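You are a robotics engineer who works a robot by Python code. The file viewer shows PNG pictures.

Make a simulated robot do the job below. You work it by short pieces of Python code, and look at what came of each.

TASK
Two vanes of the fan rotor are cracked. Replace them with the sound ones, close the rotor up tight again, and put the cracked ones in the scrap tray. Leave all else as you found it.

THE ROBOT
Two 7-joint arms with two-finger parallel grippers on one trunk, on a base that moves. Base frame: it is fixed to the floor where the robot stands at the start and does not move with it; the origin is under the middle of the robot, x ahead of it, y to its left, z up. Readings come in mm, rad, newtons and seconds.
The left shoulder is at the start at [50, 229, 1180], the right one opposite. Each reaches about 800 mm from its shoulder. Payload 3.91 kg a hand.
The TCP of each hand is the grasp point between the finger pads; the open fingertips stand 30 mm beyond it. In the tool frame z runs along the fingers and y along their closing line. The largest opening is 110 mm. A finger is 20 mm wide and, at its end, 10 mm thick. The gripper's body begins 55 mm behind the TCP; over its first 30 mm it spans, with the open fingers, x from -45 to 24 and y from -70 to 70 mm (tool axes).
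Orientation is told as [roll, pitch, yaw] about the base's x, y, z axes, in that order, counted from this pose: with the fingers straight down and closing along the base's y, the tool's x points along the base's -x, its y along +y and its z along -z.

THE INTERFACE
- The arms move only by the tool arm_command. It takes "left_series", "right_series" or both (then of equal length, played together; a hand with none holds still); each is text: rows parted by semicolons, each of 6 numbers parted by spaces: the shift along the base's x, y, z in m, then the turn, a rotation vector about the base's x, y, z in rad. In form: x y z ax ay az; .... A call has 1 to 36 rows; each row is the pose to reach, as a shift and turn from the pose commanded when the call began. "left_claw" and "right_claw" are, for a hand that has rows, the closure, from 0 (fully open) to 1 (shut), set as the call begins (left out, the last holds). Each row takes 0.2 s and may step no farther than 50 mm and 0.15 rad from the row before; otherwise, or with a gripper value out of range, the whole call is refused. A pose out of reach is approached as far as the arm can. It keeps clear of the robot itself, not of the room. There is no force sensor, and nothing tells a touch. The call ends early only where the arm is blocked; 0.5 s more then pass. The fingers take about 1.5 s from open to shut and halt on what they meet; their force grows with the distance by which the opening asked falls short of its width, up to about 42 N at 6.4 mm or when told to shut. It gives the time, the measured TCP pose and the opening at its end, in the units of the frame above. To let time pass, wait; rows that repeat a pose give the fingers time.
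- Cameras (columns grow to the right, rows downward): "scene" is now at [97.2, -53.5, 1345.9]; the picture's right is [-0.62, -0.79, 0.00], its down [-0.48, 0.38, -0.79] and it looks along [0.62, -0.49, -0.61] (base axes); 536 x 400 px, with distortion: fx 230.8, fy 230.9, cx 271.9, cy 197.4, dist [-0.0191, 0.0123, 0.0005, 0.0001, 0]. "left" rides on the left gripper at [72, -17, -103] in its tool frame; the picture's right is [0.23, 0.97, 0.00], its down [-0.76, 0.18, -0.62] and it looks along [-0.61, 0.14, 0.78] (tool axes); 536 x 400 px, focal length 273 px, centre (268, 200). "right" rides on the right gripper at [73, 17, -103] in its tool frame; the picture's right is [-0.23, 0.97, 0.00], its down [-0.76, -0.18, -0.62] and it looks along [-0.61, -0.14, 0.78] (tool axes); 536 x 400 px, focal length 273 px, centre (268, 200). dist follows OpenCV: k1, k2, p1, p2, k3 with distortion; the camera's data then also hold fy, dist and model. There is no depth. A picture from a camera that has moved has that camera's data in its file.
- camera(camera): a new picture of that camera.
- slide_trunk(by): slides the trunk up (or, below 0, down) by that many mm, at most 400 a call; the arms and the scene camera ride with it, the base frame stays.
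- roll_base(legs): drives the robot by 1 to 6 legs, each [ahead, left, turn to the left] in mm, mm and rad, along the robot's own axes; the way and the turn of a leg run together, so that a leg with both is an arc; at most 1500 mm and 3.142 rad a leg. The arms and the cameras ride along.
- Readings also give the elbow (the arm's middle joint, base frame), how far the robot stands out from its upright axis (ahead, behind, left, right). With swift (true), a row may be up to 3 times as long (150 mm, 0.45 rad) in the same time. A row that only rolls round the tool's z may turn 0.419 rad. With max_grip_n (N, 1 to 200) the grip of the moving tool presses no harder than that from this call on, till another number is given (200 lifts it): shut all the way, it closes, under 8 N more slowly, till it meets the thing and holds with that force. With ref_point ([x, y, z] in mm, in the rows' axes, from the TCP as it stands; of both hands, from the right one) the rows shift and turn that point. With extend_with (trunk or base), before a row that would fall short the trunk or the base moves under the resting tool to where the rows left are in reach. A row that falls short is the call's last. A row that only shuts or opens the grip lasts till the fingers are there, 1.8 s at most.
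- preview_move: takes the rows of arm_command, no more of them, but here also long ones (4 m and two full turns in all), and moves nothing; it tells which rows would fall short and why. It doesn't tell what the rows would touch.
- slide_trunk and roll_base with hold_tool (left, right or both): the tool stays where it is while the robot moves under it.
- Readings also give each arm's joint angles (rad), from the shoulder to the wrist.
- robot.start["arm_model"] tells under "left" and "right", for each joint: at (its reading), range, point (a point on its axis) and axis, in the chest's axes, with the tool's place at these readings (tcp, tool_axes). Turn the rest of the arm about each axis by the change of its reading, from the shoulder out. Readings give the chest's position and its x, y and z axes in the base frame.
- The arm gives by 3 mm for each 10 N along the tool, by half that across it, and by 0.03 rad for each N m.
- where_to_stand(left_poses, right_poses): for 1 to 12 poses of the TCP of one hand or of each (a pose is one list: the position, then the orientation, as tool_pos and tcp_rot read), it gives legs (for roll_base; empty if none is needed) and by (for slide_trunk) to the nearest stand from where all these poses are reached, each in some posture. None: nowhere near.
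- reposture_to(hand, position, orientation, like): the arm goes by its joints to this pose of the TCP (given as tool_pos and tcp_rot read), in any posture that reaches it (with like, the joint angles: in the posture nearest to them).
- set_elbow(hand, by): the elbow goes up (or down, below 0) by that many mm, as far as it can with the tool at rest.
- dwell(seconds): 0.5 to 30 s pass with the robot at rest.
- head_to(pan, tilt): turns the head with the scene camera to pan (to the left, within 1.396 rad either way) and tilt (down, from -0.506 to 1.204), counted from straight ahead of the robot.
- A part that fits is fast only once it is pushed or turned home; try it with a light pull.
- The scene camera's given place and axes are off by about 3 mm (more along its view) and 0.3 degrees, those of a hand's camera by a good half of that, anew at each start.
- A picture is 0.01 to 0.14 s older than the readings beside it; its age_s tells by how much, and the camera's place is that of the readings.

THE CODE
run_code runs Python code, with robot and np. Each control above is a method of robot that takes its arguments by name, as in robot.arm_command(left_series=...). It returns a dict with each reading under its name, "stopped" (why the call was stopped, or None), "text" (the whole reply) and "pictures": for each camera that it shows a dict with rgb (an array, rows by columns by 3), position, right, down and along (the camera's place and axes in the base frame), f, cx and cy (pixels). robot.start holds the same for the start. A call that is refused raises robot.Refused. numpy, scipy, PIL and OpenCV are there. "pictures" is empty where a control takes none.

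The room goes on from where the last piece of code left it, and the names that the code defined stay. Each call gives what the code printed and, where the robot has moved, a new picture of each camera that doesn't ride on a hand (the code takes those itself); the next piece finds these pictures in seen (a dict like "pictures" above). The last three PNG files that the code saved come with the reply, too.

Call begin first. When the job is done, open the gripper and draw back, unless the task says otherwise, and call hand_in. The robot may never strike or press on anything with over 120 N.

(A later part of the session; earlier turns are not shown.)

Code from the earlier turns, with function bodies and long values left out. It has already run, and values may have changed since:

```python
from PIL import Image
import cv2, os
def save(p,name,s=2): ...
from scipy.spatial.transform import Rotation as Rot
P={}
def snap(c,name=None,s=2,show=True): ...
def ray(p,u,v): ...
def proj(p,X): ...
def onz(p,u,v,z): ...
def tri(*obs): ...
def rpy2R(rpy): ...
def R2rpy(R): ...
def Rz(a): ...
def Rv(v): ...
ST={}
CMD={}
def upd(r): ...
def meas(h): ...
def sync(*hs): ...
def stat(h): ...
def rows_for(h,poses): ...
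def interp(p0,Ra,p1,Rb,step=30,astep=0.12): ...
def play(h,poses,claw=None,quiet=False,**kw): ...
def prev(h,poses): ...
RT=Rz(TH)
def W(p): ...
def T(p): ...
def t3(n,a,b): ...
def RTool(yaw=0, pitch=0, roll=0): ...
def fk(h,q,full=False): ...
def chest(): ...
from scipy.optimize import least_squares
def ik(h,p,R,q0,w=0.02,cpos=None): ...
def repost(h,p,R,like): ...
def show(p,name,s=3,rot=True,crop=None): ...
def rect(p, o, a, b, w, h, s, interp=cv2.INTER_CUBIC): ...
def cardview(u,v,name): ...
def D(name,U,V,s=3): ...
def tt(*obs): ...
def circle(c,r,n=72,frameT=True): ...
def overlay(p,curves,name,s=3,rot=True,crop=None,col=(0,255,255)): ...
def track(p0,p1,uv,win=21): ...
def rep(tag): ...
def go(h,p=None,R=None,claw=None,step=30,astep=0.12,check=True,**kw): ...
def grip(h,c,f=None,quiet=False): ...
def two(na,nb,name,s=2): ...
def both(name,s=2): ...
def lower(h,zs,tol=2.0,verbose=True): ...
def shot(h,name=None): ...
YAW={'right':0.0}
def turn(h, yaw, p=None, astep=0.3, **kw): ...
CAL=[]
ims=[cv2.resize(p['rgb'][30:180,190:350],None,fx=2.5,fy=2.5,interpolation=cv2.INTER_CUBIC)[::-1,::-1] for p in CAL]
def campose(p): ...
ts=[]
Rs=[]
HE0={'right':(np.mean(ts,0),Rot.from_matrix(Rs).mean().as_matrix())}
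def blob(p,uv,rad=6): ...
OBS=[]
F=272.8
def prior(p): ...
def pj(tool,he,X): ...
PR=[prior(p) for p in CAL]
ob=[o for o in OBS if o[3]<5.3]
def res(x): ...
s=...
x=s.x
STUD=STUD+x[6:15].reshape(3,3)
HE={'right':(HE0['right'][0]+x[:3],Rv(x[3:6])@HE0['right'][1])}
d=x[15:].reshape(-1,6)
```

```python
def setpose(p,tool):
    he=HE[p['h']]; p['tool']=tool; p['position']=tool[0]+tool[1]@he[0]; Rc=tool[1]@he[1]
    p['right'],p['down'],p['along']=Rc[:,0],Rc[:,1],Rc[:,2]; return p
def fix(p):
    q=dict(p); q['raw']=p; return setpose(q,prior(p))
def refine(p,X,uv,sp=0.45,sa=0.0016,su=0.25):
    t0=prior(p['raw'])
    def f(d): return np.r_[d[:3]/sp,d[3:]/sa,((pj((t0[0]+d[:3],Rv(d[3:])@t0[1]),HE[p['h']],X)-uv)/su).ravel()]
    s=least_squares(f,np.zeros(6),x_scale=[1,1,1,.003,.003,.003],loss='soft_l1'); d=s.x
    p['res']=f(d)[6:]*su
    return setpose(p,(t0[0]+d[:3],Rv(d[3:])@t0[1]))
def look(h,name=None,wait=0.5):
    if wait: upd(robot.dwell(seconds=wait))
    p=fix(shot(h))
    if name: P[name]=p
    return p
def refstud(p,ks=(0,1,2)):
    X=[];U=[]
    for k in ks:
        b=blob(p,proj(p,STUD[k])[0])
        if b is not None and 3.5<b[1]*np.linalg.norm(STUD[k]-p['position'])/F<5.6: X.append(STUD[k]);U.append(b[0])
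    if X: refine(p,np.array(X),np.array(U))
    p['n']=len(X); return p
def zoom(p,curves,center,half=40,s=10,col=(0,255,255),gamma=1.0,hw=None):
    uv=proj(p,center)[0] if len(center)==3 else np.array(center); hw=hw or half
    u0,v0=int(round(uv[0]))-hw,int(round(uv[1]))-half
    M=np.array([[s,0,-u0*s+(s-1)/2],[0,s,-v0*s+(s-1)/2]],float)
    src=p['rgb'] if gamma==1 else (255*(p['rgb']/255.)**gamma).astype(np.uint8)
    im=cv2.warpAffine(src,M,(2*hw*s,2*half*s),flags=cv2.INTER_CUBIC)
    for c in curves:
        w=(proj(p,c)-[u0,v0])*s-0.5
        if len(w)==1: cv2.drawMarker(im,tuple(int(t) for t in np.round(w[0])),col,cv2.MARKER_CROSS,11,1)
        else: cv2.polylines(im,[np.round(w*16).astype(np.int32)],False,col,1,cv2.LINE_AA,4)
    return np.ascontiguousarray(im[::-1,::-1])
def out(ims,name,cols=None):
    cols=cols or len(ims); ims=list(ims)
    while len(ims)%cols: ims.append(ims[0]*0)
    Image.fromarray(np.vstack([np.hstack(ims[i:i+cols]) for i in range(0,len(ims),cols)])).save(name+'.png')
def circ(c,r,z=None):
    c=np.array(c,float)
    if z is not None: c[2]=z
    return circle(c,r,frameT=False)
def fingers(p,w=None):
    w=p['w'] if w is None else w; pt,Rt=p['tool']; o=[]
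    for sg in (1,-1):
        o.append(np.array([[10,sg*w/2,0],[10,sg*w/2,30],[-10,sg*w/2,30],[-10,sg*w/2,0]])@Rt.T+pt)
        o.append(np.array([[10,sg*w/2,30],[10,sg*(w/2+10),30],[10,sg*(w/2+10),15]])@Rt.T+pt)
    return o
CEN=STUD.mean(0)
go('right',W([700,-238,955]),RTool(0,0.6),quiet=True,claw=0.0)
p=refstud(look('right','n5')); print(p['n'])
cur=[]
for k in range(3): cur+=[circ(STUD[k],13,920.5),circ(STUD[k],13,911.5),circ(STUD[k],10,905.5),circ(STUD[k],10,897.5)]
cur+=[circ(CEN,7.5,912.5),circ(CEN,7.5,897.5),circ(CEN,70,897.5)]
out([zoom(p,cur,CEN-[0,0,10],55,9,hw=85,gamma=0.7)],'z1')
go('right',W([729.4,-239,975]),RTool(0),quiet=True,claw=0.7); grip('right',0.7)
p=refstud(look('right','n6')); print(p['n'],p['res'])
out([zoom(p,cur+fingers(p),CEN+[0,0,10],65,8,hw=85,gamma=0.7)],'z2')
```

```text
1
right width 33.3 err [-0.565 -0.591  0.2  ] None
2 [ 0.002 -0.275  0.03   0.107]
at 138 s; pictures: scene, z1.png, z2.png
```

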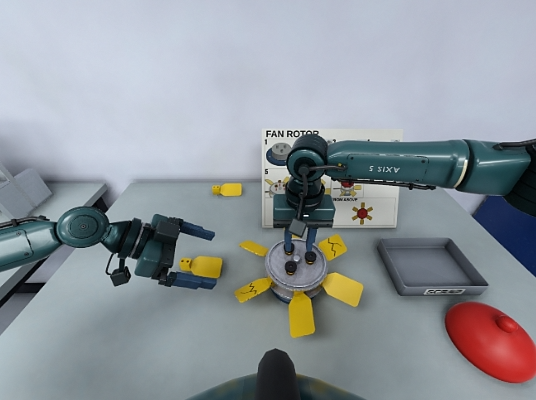

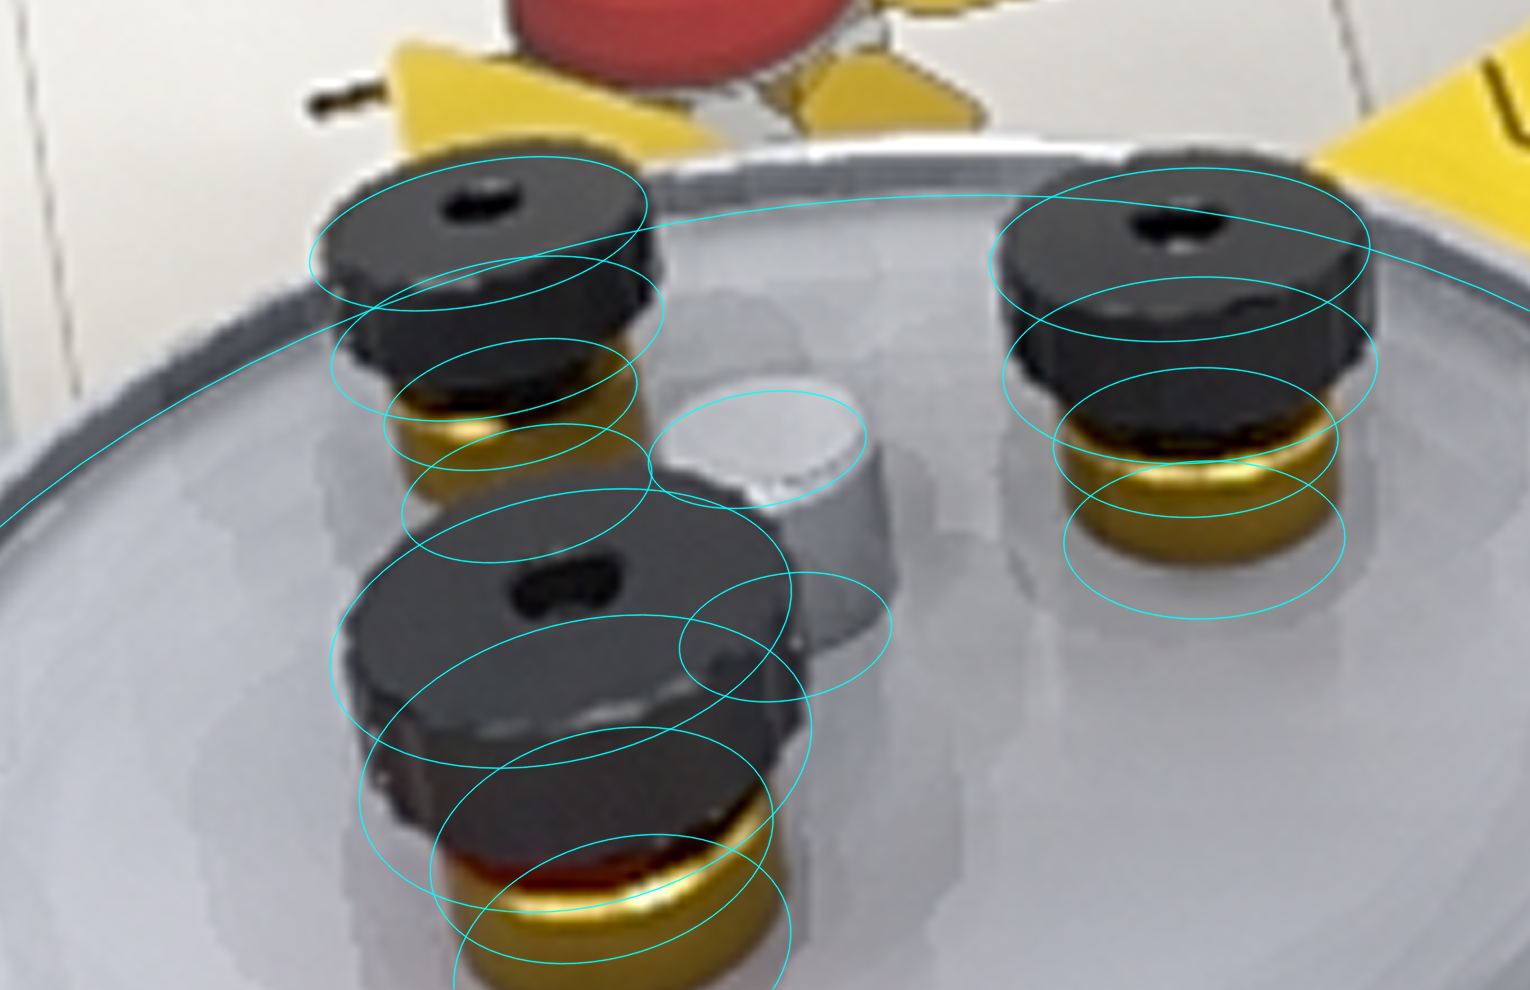

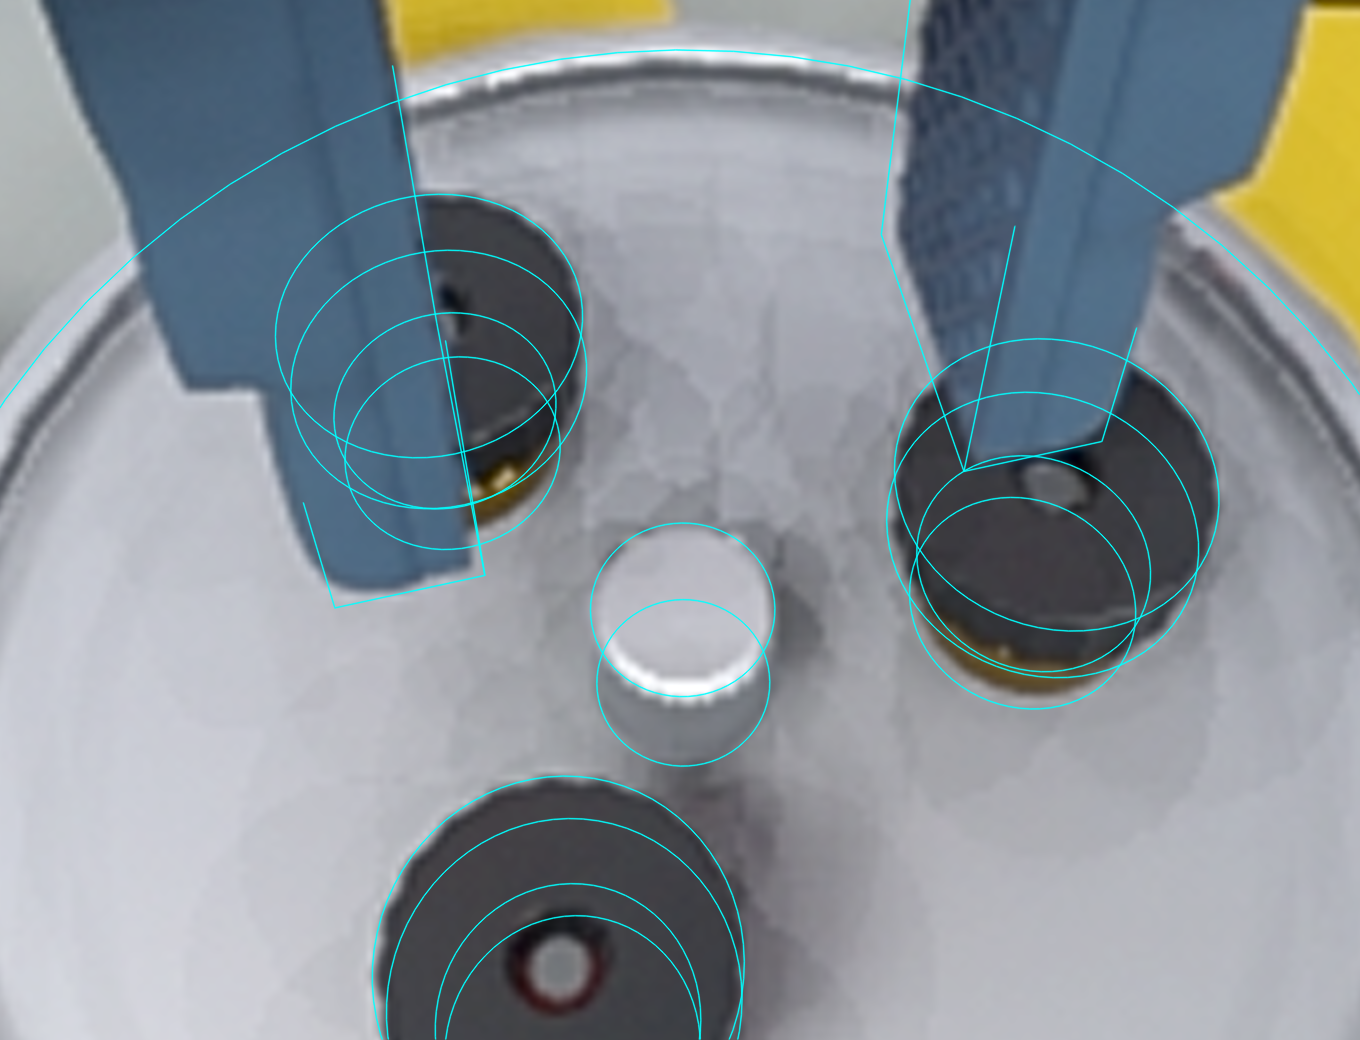

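```python
grip('right',1.0)
def touch(h,xy,z0,z1,step=1.0,tol=2.0):
    go(h,[xy[0],xy[1],z0],quiet=True,check=False); log=[]
    for z in np.arange(z0-step,z1-1e-6,-step):
        go(h,[xy[0],xy[1],z],quiet=True,check=False); m=meas(h)[0][2]; log.append((round(float(z),1),round(float(m),1)))
        if m-z>tol: break
    print(log); return log
go('right',[CEN[0],CEN[1],960],quiet=True)
touch('right',CEN,948,938)
go('right',[CEN[0],CEN[1],960],quiet=True)
go('right',[STUD[1][0],STUD[1][1],960],quiet=True)
touch('right',STUD[1],956,946)
go('right',[STUD[1][0],STUD[1][1],965],quiet=True)
pp=CEN-(STUD[1]-CEN)*1.25
go('right',[pp[0],pp[1],965],quiet=True)
touch('right',pp,936,924)
go('right',[pp[0],pp[1],965],quiet=True)
```

```text
right width 0.4 err [-0.487 -0.776  0.3  ] None
[(947.0, 949.8)]
[(955.0, 954.7), (954.0, 954.7), (953.0, 953.9), (952.0, 951.8), (951.0, 951.3), (950.0, 951.3), (949.0, 951.3)]
[(935.0, 934.7), (934.0, 932.1), (933.0, 932.8), (932.0, 931.4), (931.0, 929.1), (930.0, 929.1), (929.0, 929.1), (928.0, 929.1), (927.0, 929.1)]
at 152 s; pictures: scene
```

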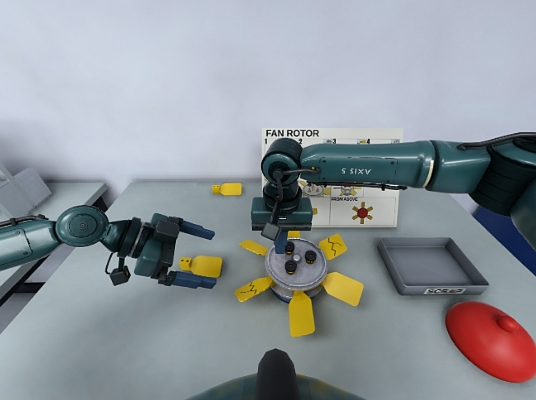

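```python
def cl(w): return float(np.clip(1-w/110.,0,1))
def at(k,z): return np.array([STUD[k][0],STUD[k][1],z])
go('right',at(1,965),quiet=True); YAW['right']=0.0
turn('right',-4.6,claw=cl(37))
go('right',at(1,945),step=8,quiet=True)
p=look('right','u0')
grip('right',1.0)
p1=look('right','u1'); snap('left','u1L',show=False)
def yawerr(h): return Rot.from_matrix(meas(h)[1]@CMD[h][1].T).as_rotvec()
for y in [-4.57,-4.54,-4.5,-4.4,-4.2]:
    turn('right',y); print(y,yawerr('right'),T(meas('right')[0]-CMD['right'][0]),ST['right_grip_width'])
p2=look('right','u2'); snap('left','u2L',show=False)
out([zoom(q,[],at(1,921),50,5,gamma=0.6) for q in (p,p1,p2)]+[zoom(P[n],[],at(1,905),50,5) for n in ('u1L','u2L')],'z1',3)
```

```text
right width 24.3 err [0.561 0.746 0.5  ] None
-4.57 [ 0.004  0.004 -0.006] [0.745 0.824 0.5  ] 24.3
-4.54 [ 0.003  0.001 -0.005] [ 0.058 -0.118  1.3  ] 24.3
-4.5 [ 0.004  0.002 -0.006] [ 0.058 -0.118  1.3  ] 24.3
-4.4 [ 0.003  0.005 -0.005] [ 0.058 -0.118  1.3  ] 24.3
-4.2 [ 0.006  0.002 -0.006] [ 0.004 -0.249  1.3  ] 24.3
at 162 s; pictures: scene, z1.png
```

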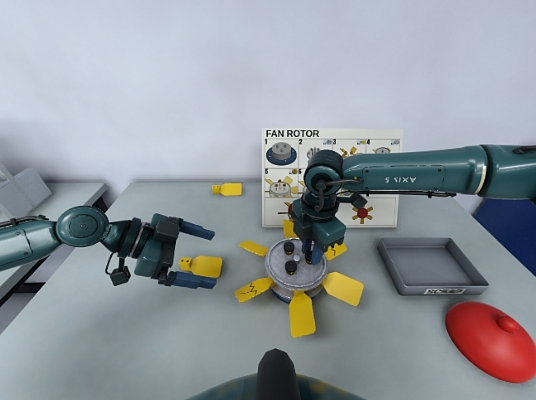

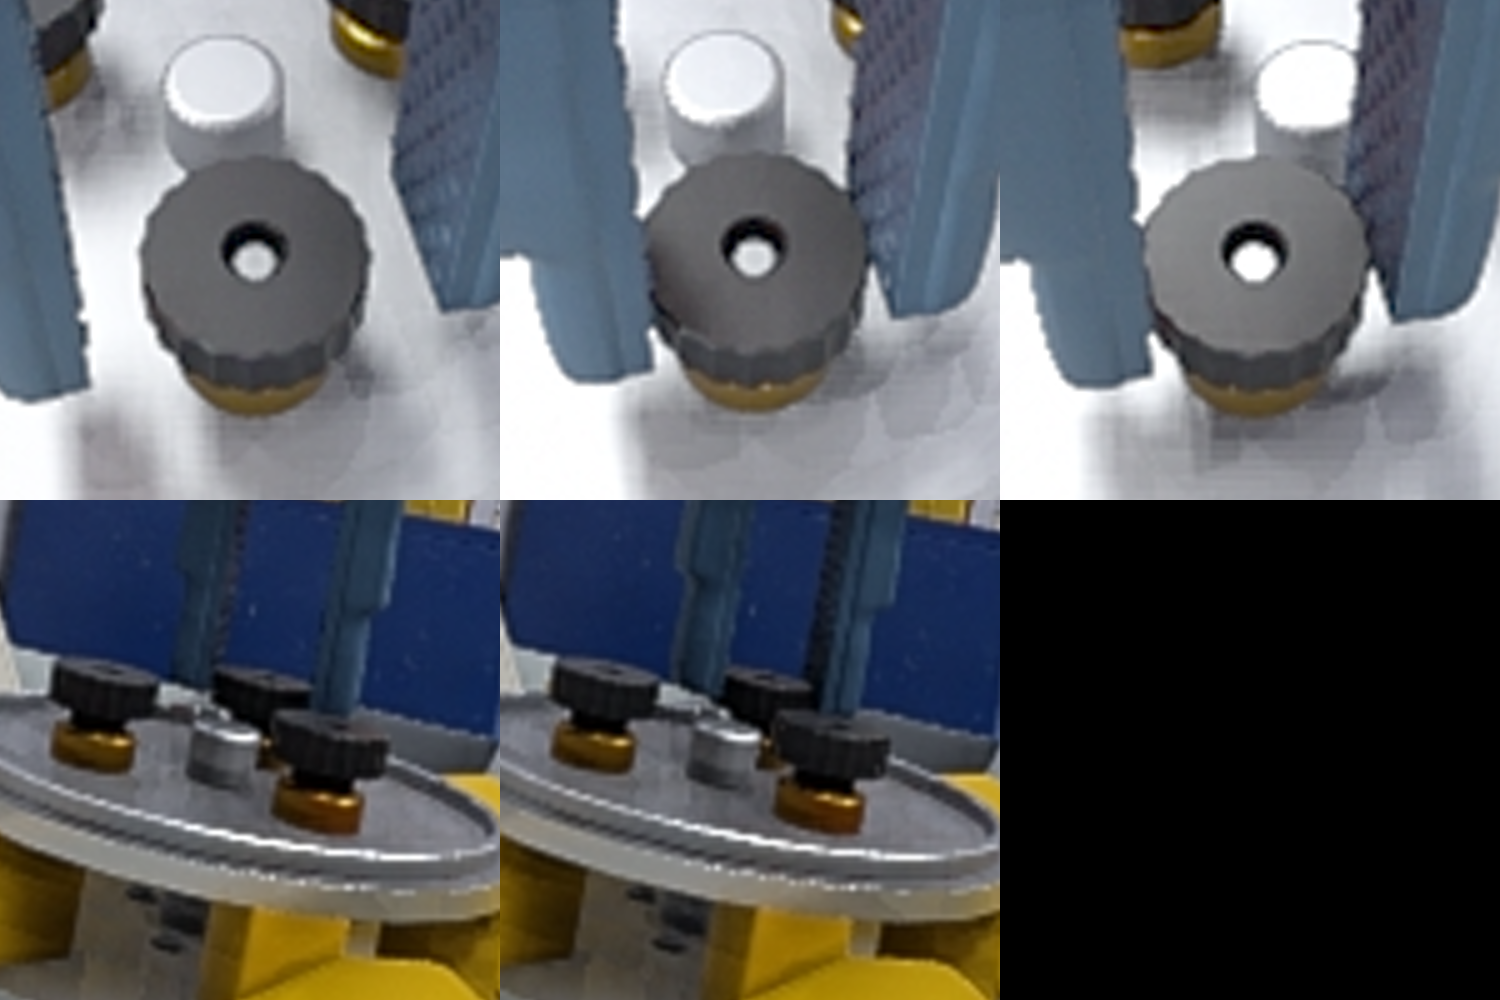

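```python
go('left',W([722,-70,962]),RTool(-1.52,1.0))
snap('left','u3L',show=False)
for y in [-3.2,-2.2,-1.2,-0.2,0.9]:
    turn('right',y); print(y,yawerr('right'),T(meas('right')[0]-CMD['right'][0]),ST['right_grip_width'])
p3=look('right','u3'); snap('left','u4L',show=False)
out([zoom(q,[],at(1,921),50,6,gamma=0.6) for q in (p2,p3)]+[zoom(P[n],[],at(1,905),50,6) for n in ('u3L','u4L')],'z1',2)
```

```text
left pos [637.1, -344.6, 962.9] rot [0.002, -0.999, -1.922] w 109.9 q [1.152, 1.018, -1.386, 1.868, 2.155, -0.787, -1.084] elb [576.0, 77.9, 1102.2] t 163.2 stopped: None
   err [-0.647  1.034  0.9  ] [ 0.001 -0.001 -0.   ]
-3.2 [ 0.     0.003 -0.002] [ 0.004 -0.249  1.4  ] 24.3
-2.2 [-0.     0.004  0.001] [-0.034 -0.157  1.5  ] 24.3
-1.2 [-0.001  0.     0.004] [-0.034 -0.157  1.7  ] 24.4
-0.2 [ 0.001 -0.001 -0.   ] [ 0.097 -0.21   1.8  ] 24.4
0.9 [0.002 0.001 0.001] [-0.219 -0.235  1.3  ] 24.4
at 170 s; pictures: scene, z1.png
```

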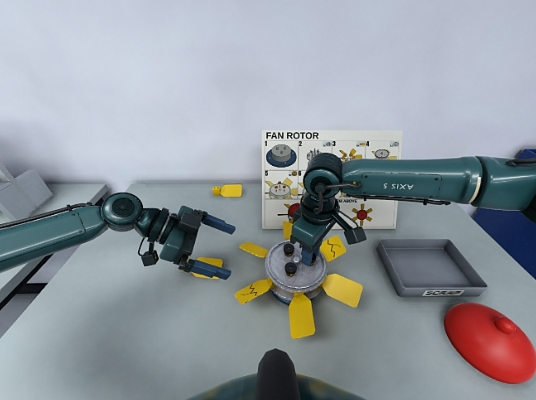

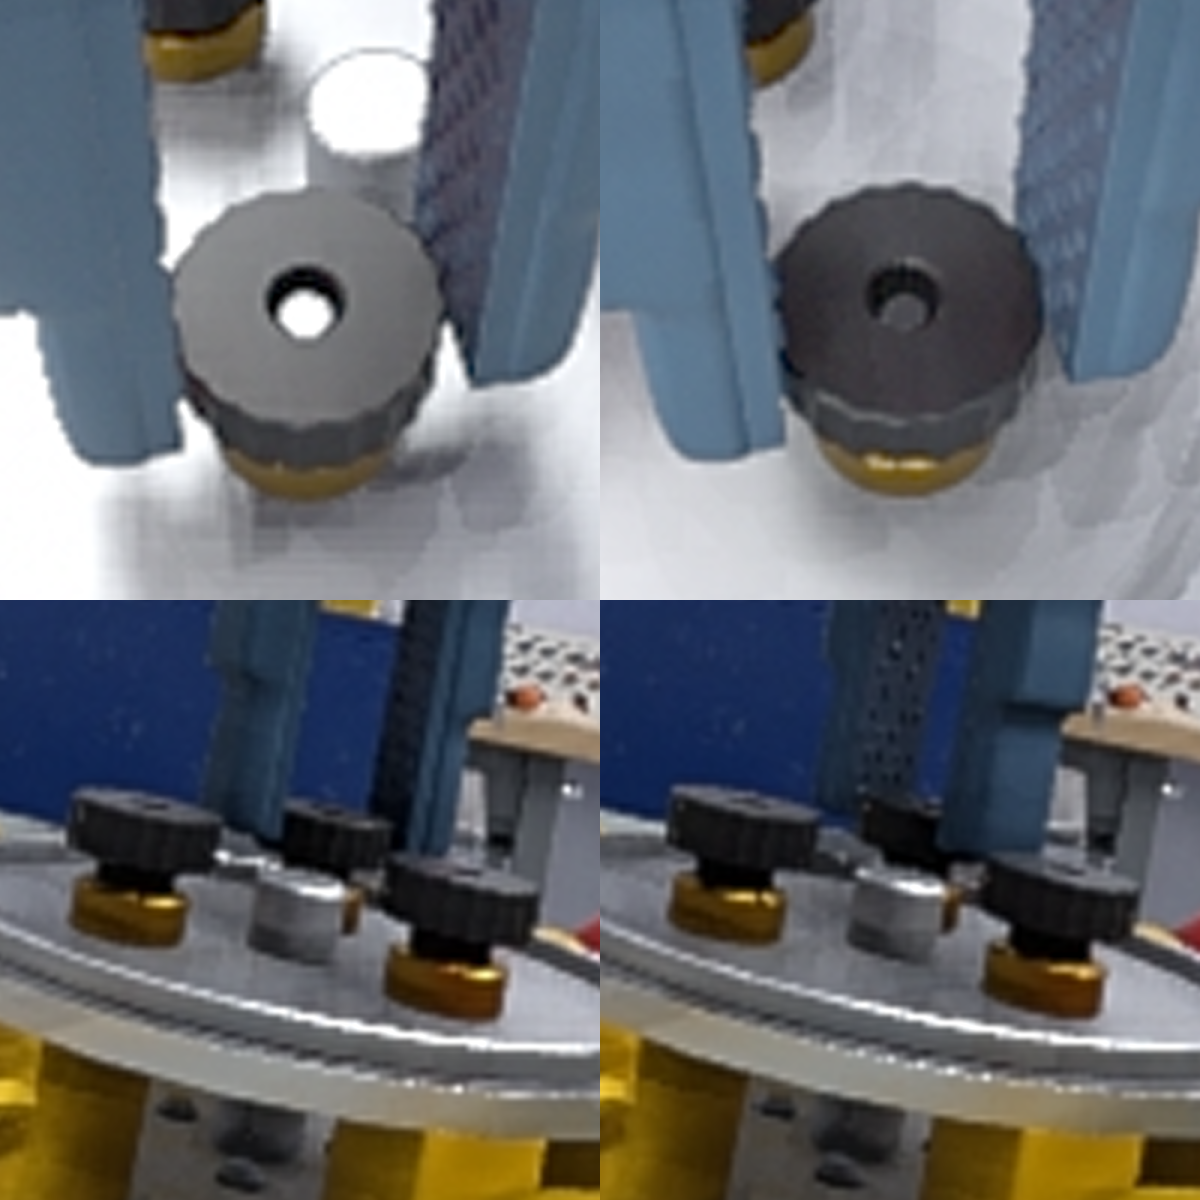

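```python
import time
def pulltest(h,dz=3.0):
    p=CMD[h][0].copy(); z0=meas(h)[0][2]
    go(h,p+[0,0,dz],quiet=True); z1=meas(h)[0][2]
    if z1-z0>0.55*dz: return True,z1-z0
    go(h,p,quiet=True); return False,z1-z0
def unstroke(k,z,pitch=1.0,y0=-4.6,y1=0.9):
    grip('right',cl(35),quiet=True)
    turn('right',y0,astep=0.4)
    go('right',at(k,z),quiet=True)
    grip('right',1.0,quiet=True); z0=meas('right')[0][2]; w=ST['right_grip_width']
    n=16; poses=[(at(k,z+pitch*(y1-y0)/6.283*i/n),RTool(y0+(y1-y0)*i/n)) for i in range(1,n+1)]
    # rows are relative to the call's start: keep each call under pi
    for i in (0,8): play('right',poses[i:i+8],quiet=True,ref_point=None) if False else play('right',poses[i:i+8],quiet=True)
    YAW['right']=y1
    return w,meas('right')[0][2]-z0
t0=time.time()
print(pulltest('right'))
```

```text
(False, np.float64(0.0))
at 170 s; pictures: scene
```

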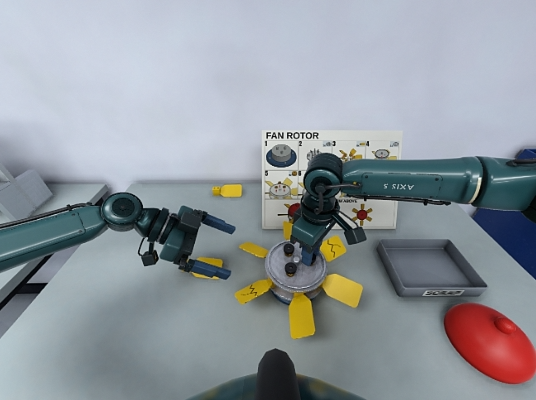

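```python
def unstroke(k,z,y0=-4.6,y1=0.9):
    grip('right',cl(35),quiet=True)
    turn('right',y0,astep=0.4)
    go('right',at(k,z),quiet=True)
    grip('right',1.0,quiet=True); z0=meas('right')[0][2]; w=ST['right_grip_width']
    go('right',at(k,z+0.8),quiet=True)
    turn('right',y1,astep=0.4)
    return w,round(z0,1),round(meas('right')[0][2]-z0,1)
NS={1:1}; t0=time.time(); ims=[]
for i in range(3):
    r=unstroke(1,945+0.87*NS[1]); NS[1]+=1
    pt=pulltest('right'); print(NS[1],r,pt,time.time()-t0)
    ims.append(zoom(look('right',wait=0),[],at(1,921),40,5,gamma=0.6)); ims.append(zoom(snap('left',show=False),[],at(1,912),40,5))
    if pt[0]: break
out(ims[0::2]+ims[1::2],'z1',len(ims)//2)
```

```text
2 (24.5, np.float64(946.0), np.float64(0.2)) (False, np.float64(0.09999999999990905)) 17.53408718109131
3 (24.3, np.float64(947.3), np.float64(-0.6)) (False, np.float64(0.6999999999999318)) 37.73627281188965
4 (24.5, np.float64(947.1), np.float64(0.0)) (False, np.float64(0.1999999999999318)) 57.53599691390991
at 204 s; pictures: scene, z1.png
```

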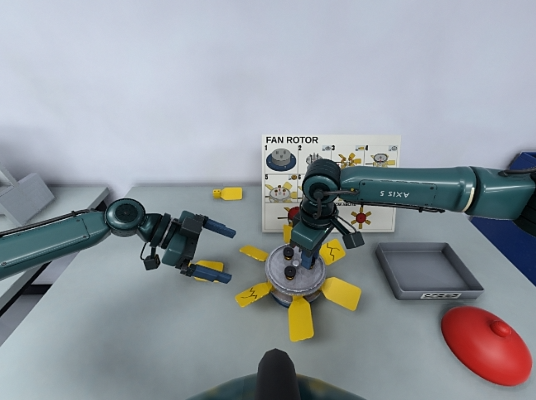

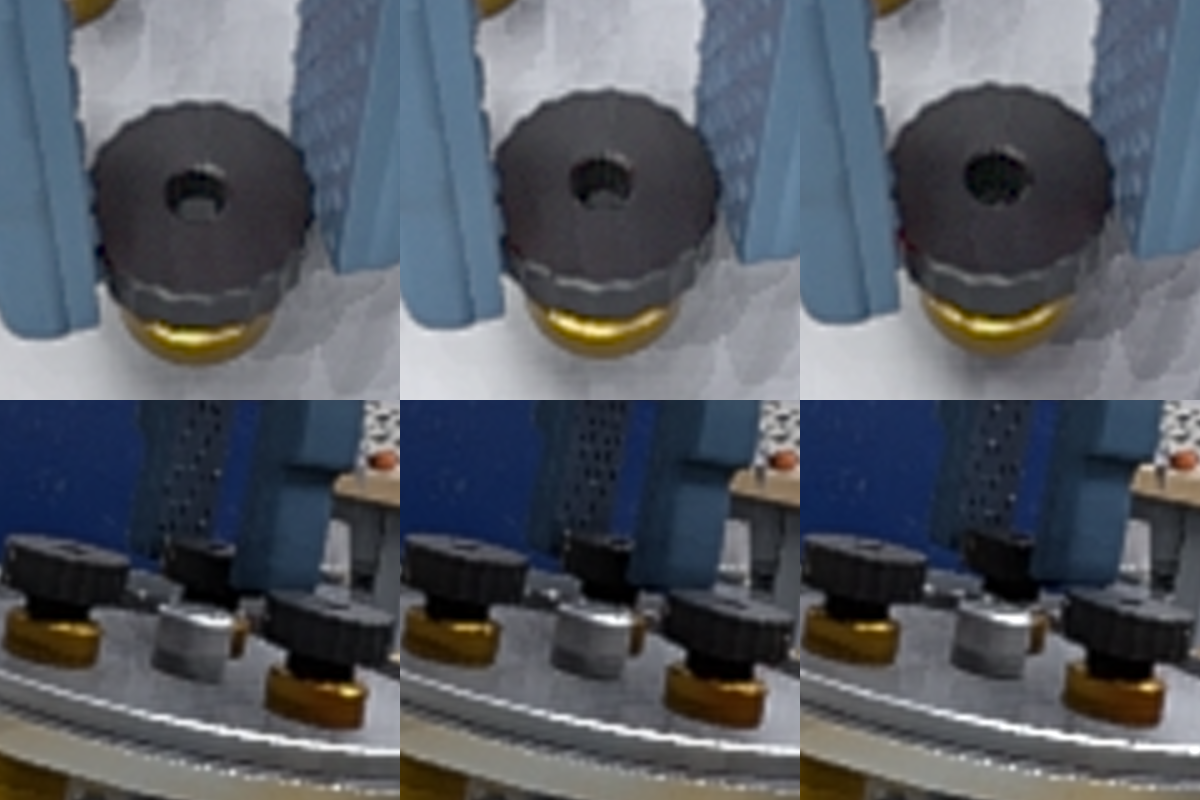

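```python
def unloop(k,n):
    ims=[]; free=False
    for i in range(n):
        r=unstroke(k,945+0.85*NS[k]); NS[k]+=1
        pt=pulltest('right'); print(NS[k],r,pt)
        ims.append(zoom(look('right',wait=0),[],at(k,924),40,4,gamma=0.6)); ims.append(zoom(snap('left',show=False),[],at(k,915),32,5))
        if pt[0] or r[2]>2.2: free=True; break
    ims=ims[-10:]
    out(ims[0::2]+ims[1::2],'z1',len(ims)//2); return free
print(unloop(1,5))
```

```text
5 (24.7, np.float64(947.6), np.float64(2.5)) (True, np.float64(2.5))
True
at 216 s; pictures: scene, z1.png
```

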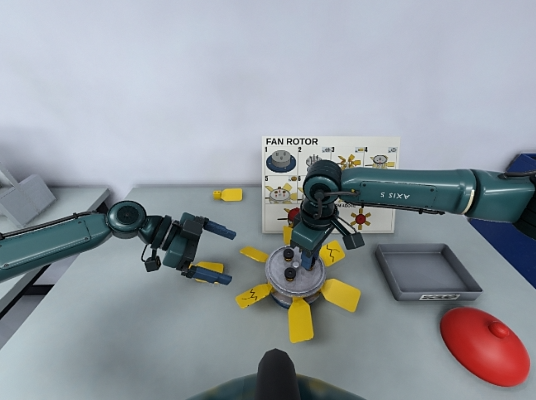

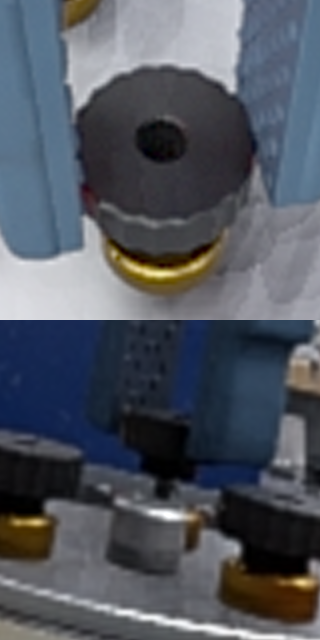

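```python
go('right',at(1,975),step=6,quiet=True)
p=look('right','nutB_held'); pl=snap('left','studB',show=False)
out([zoom(p,[],at(1,930),55,6,gamma=0.7),zoom(pl,[],at(1,925),55,6)],'z1')
go('right',at(1,1000),quiet=True)
turn('right',-0.8)
NPARK={0:[680,-735],1:[740,-735],2:[800,-735]}; WPARK={0:[680,-790],1:[740,-790],2:[800,-790]}
go('right',W(NPARK[1]+[1000]))
go('right',W(NPARK[1]+[875]))
p=look('right','pk'); show(p,'pk',2)
```

```text
right pos [394.3, -966.1, 1000.3] rot [-0.003, -0.005, -1.204] w 23.7 q [1.583, 1.292, -1.609, 1.251, -1.564, 1.546, -2.377] elb [132.4, -820.4, 1198.0] t 223.6 stopped: None
   err [-1.063 -0.951  0.3  ] [-0.006  0.001 -0.004]
right pos [394.6, -963.4, 875.8] rot [-0.003, -0.005, -1.204] w 23.7 q [1.326, 1.213, -1.688, 1.155, -1.513, 1.22, -2.4] elb [151.4, -821.8, 1165.1] t 225.0 stopped: None
   err [-0.763  1.749  0.8  ] [-0.006  0.001 -0.004]
at 225 s; pictures: scene, z1.png, pk.png
```

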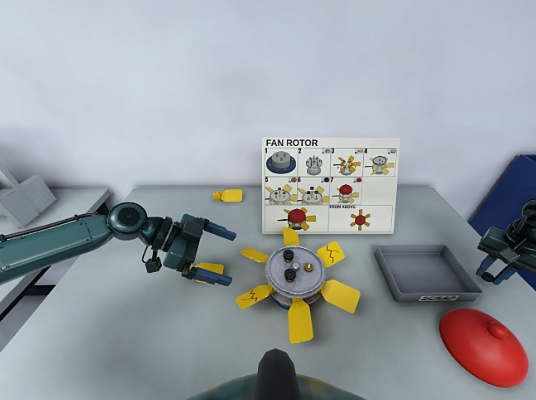

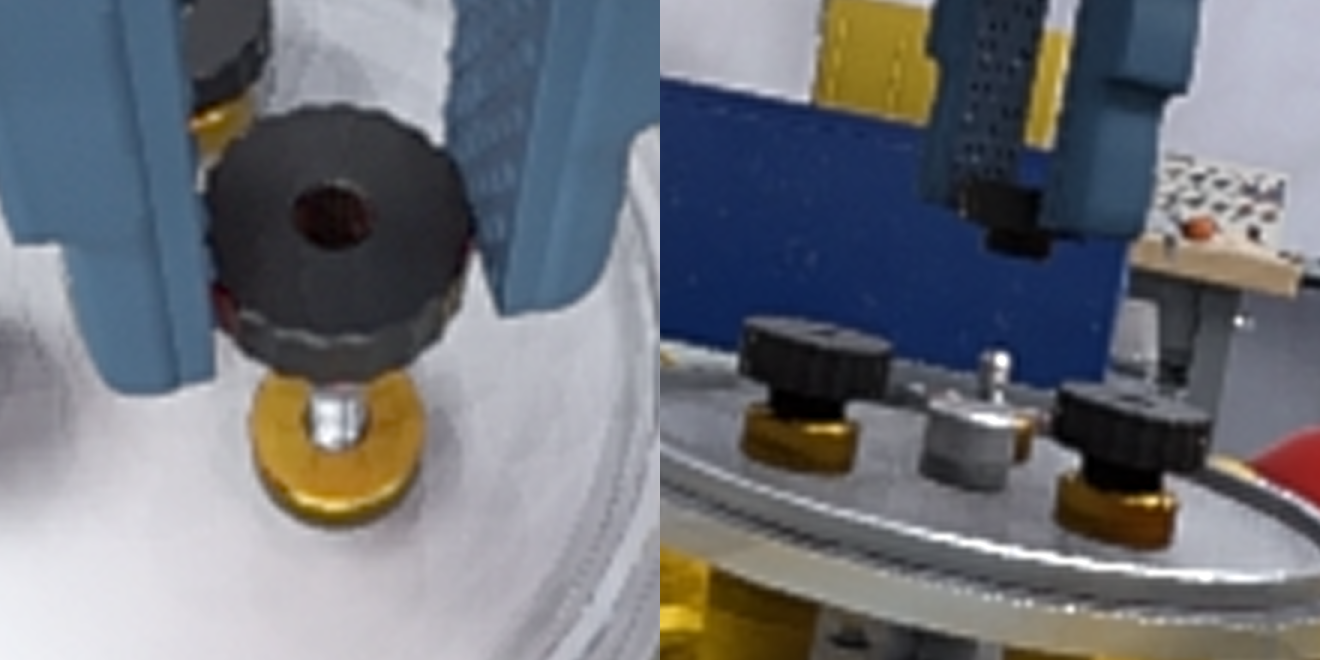

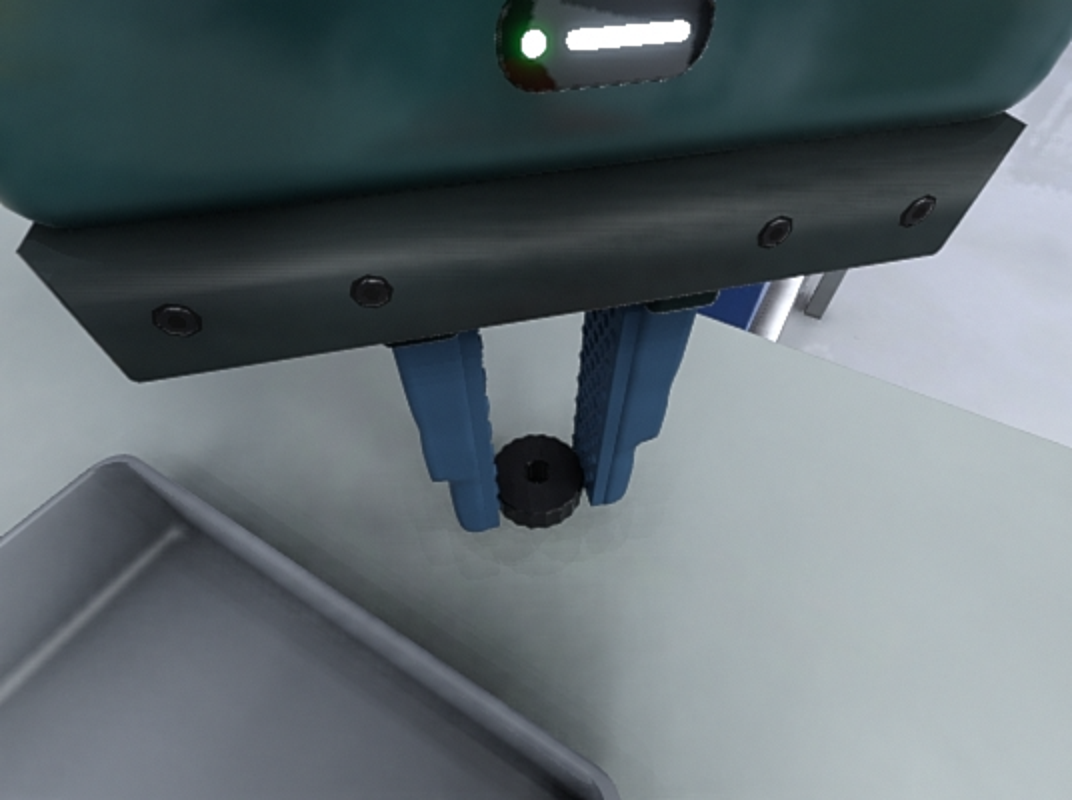

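```python
def setdown(h,z0,z1,step=1.0,verbose=True):
    """lower until the measured z stops following; returns the contact z (commanded scale)"""
    p=CMD[h][0].copy(); p[2]=z0; go(h,p.copy(),quiet=True,step=10); log=[]
    for z in np.arange(z0-step,z1-1e-6,-step):
        p[2]=z; go(h,p.copy(),quiet=True,check=False); m=meas(h)[0][2]; log.append((round(float(z),1),round(float(m),1)))
        if len(log)>=3 and m-z>1.6 and abs(log[-1][1]-log[-2][1])<0.35 and abs(log[-2][1]-log[-3][1])<0.45:
            if verbose: print(log)
            return m
        if m-z>4.5: break
    print('no clear contact',log); return None
zc=setdown('right',865,852); print(zc)
go('right',W(NPARK[1]+[zc-0.5]),quiet=True); grip('right',cl(40))
p=look('right','nutB_park'); 
go('right',W(NPARK[1]+[900]),step=10,quiet=True); p2=look('right')
out([zoom(q,[],W(NPARK[1]+[835]),45,6,gamma=0.7) for q in (p,p2)],'z1')
go('right',W(NPARK[1]+[990]),quiet=True)
go('right',at(0,990),quiet=True)
```

```text
[(864.0, 864.1), (863.0, 864.1), (862.0, 862.4), (861.0, 862.0), (860.0, 860.1), (859.0, 860.0), (858.0, 859.2), (857.0, 857.3), (856.0, 856.7), (855.0, 856.7), (854.0, 856.7)]
856.7
right width 39.6 err [0.961 0.134 0.4  ] None
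at 239 s; pictures: scene, z1.png
```

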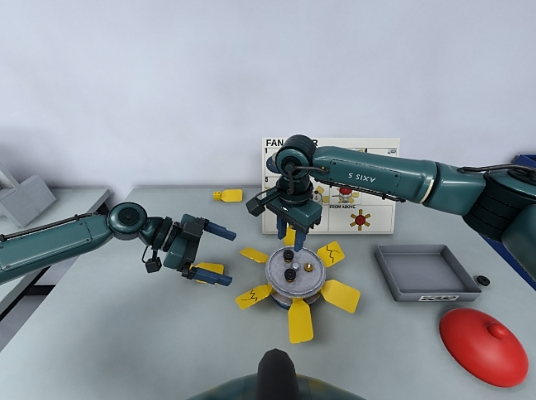

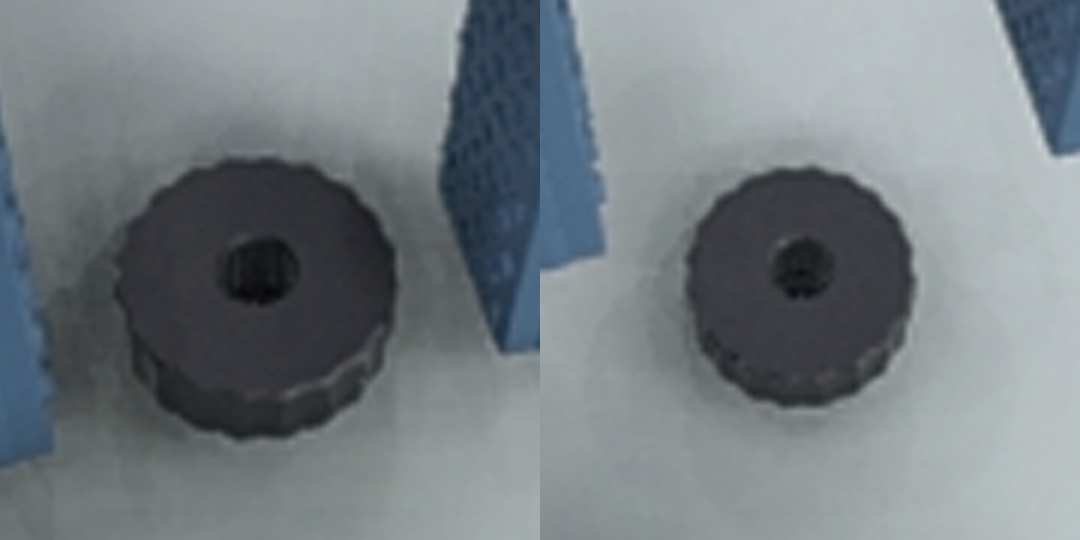

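```python
def firststroke(k):
    grip('right',cl(36),quiet=True)
    go('right',at(k,965),quiet=True); turn('right',-4.6,astep=0.4)
    go('right',at(k,945),step=8,quiet=True); grip('right',1.0)
    e0=yawerr('right')[2]; q0=ST['right_joint angles'][6]; log=[]
    for y in [-4.59,-4.58,-4.57,-4.55,-4.5,-4.4]:
        turn('right',y); log.append((y,round(yawerr('right')[2],4),round(ST['right_joint angles'][6]-q0,3)))
    print(e0,log)
    go('right',at(k,945.8),quiet=True); turn('right',0.9,astep=0.4); NS[k]=1
firststroke(0)
print(unloop(0,5))
```

```text
right width 24.5 err [ 0.63  -0.241 -0.5  ] None
-0.0021858068153689336 [(-4.59, np.float64(-0.0042), -0.009), (-4.58, np.float64(-0.0052), -0.017), (-4.57, np.float64(-0.0062), -0.028), (-4.55, np.float64(-0.0022), -0.052), (-4.5, np.float64(-0.0052), -0.098), (-4.4, np.float64(-0.0012), -0.201)]
2 (24.8, np.float64(946.5), np.float64(0.7)) (False, np.float64(-0.10000000000002274))
3 (24.5, np.float64(946.9), np.float64(0.7)) (False, np.float64(1.1000000000000227))
4 (24.4, np.float64(947.5), np.float64(1.7)) (False, np.float64(0.09999999999990905))
5 (24.8, np.float64(949.2), np.float64(1.1)) (True, np.float64(2.400000000000091))
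True
at 297 s; pictures: scene, z1.png
```

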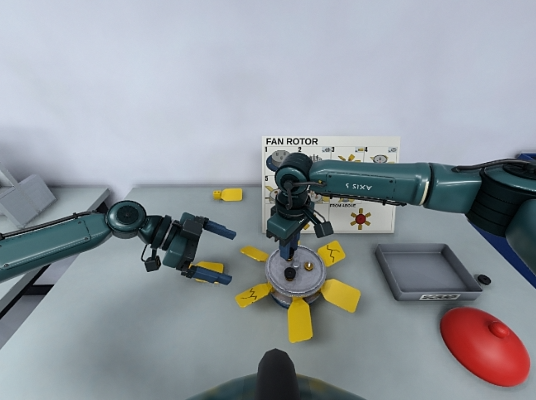

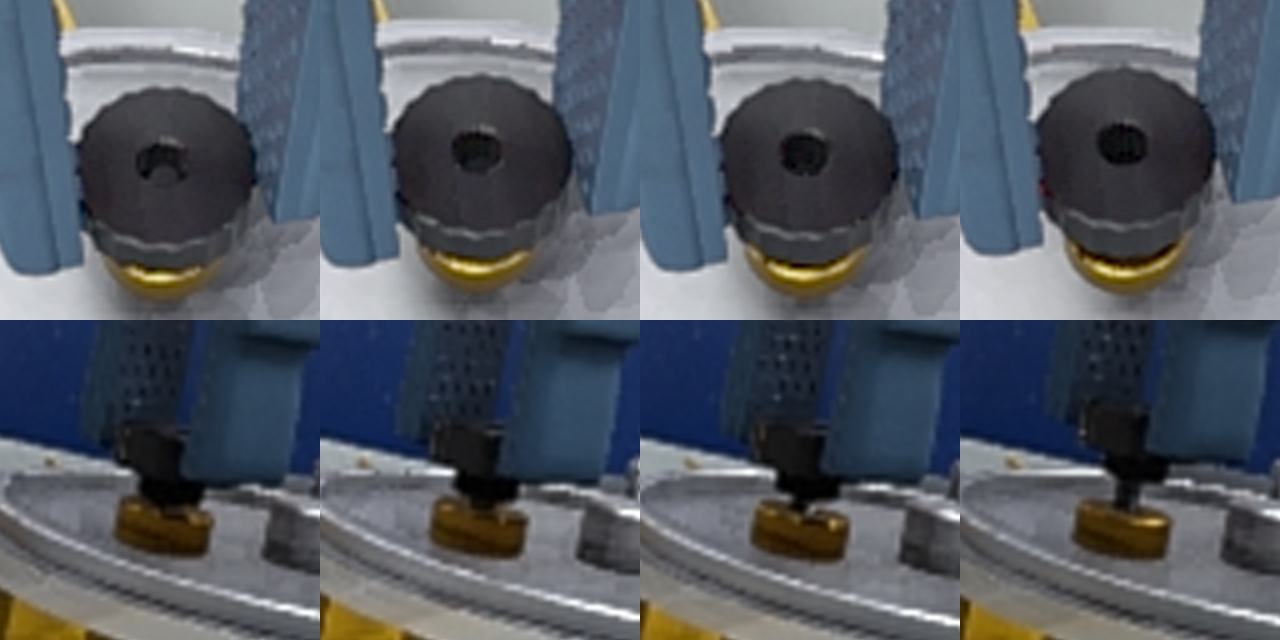

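```python
NZ={1:856.7}
def parknut(k):
    go('right',at(k,975),step=6,quiet=True); go('right',at(k,1000),quiet=True)
    turn('right',-0.8)
    go('right',W(NPARK[k]+[1000]),quiet=True); go('right',W(NPARK[k]+[880]),quiet=True)
    zc=setdown('right',862,851); NZ[k]=zc
    go('right',W(NPARK[k]+[zc-0.5]),quiet=True); grip('right',cl(40))
    p=look('right','nutpark%d'%k)
    go('right',W(NPARK[k]+[900]),step=10,quiet=True); p2=look('right')
    out([zoom(q,[],W(NPARK[k]+[835]),45,5,gamma=0.7) for q in (p,p2)],'z2')
    go('right',W(NPARK[k]+[990]),quiet=True)
NPARK[0]=[690,-740]
parknut(0)
go('right',at(2,990),quiet=True)
firststroke(2)
print(unloop(2,5))
```

```text
[(861.0, 860.2), (860.0, 860.1), (859.0, 859.5), (858.0, 857.5), (857.0, 857.8), (856.0, 857.8)]
right width 39.7 err [-1.705  0.021  0.4  ] None
right width 24.5 err [-0.06   1.292  0.4  ] None
0.00381468995939179 [(-4.59, np.float64(-0.0022), -0.005), (-4.58, np.float64(-0.0072), -0.01), (-4.57, np.float64(-0.0062), -0.021), (-4.55, np.float64(-0.0012), -0.043), (-4.5, np.float64(-0.0022), -0.092), (-4.4, np.float64(-0.0052), -0.19)]
2 (24.5, np.float64(945.8), np.float64(1.3)) (False, np.float64(0.10000000000002274))
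3 (24.3, np.float64(946.2), np.float64(1.6)) (False, np.float64(0.5))
4 (24.4, np.float64(948.5), np.float64(0.6)) (False, np.float64(0.7999999999999545))
5 (24.5, np.float64(949.3), np.float64(1.6)) (False, np.float64(1.1000000000000227))
6 (24.5, np.float64(950.6), np.float64(0.5)) (True, np.float64(4.0))
True
at 382 s; pictures: scene, z2.png, z1.png
```

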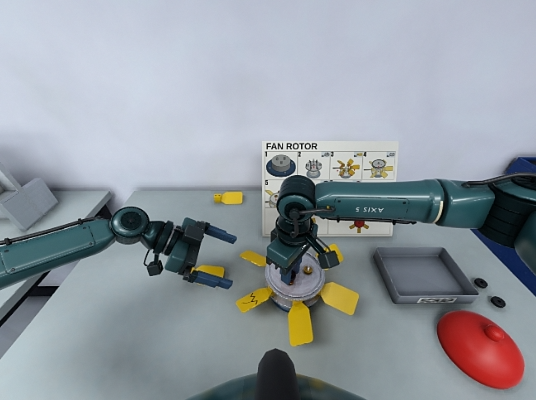

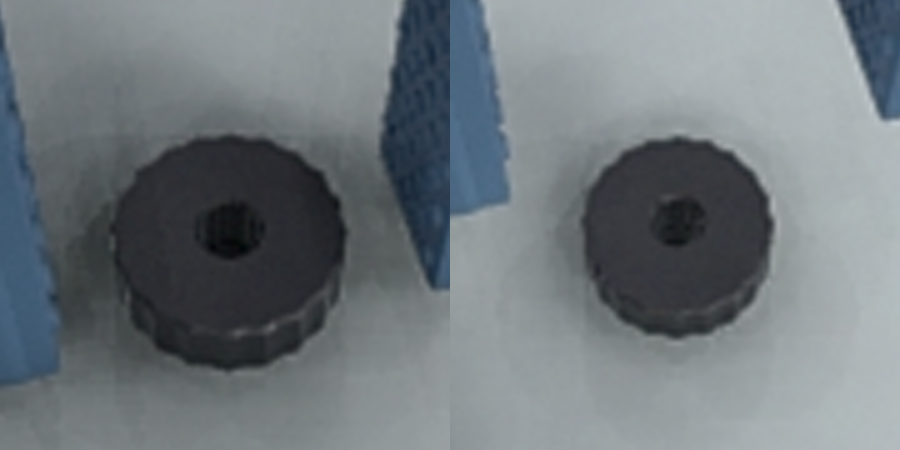

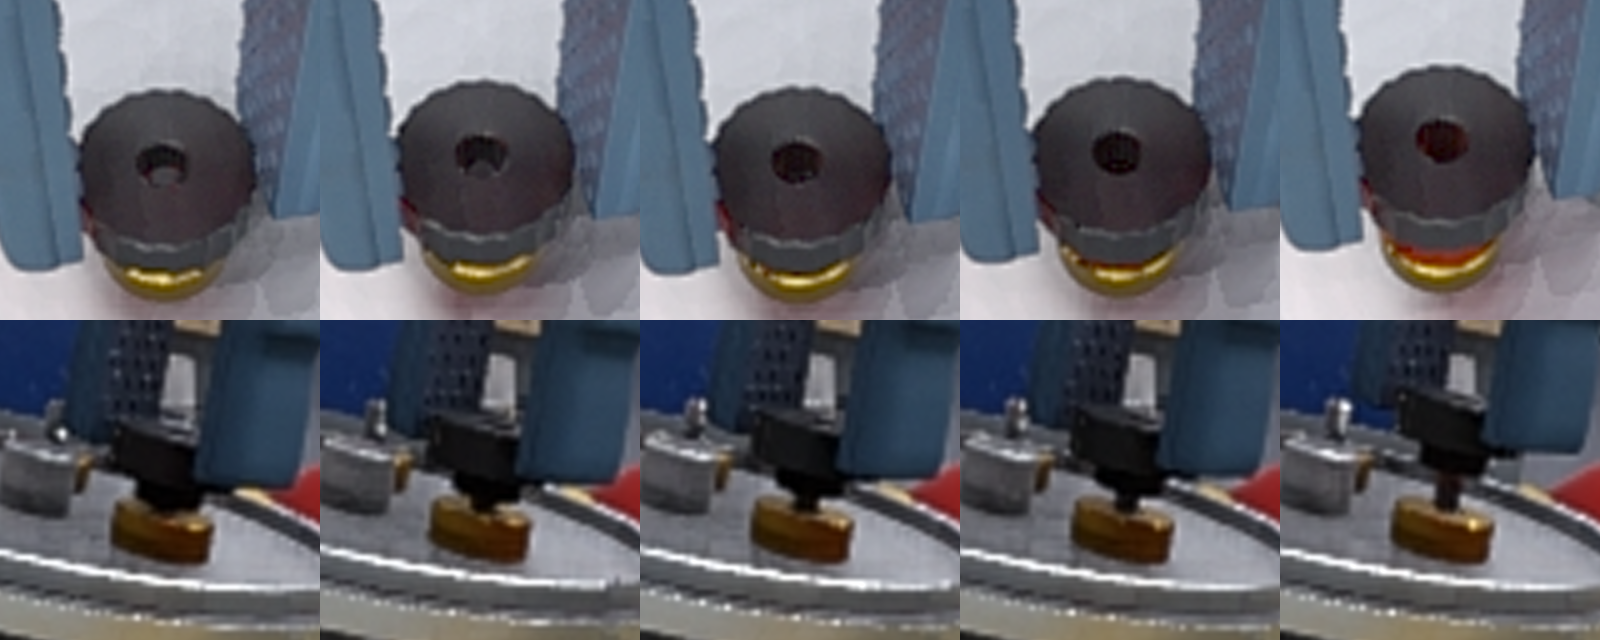

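```python
parknut(2)
print(ST['trunk travel left (down, up)'],ST['chest position'])
go('right',[CEN[0],CEN[1],990],quiet=True)
turn('right',0.0,claw=0.0); go('right',[CEN[0],CEN[1],965],quiet=True)
p=look('right','bare0')
cur=[]
for k in range(3): cur+=[circ(STUD[k],2.2),circ(STUD[k],10,907.5),circ(STUD[k],10,899.5)]
cur+=[circ(CEN,7.5,913),circ(CEN,7.5,899.5),circ(CEN,70,899.5)]
out([zoom(p,cur,CEN-[0,0,10],65,8,hw=85)],'z1')
pl=snap('left','bareL',show=False); out([zoom(pl,[],CEN-[0,0,10],40,8,hw=85)],'z3')
```

```text
[(861.0, 862.8), (860.0, 861.5), (859.0, 859.2), (858.0, 858.3), (857.0, 858.3), (856.0, 858.3)]
right width 40.5 err [0.183 0.527 0.5  ] None
[-432.0, 71.0] [191.7, -281.0, 1211.4]
at 405 s; pictures: scene, z2.png, z1.png, z3.png
```

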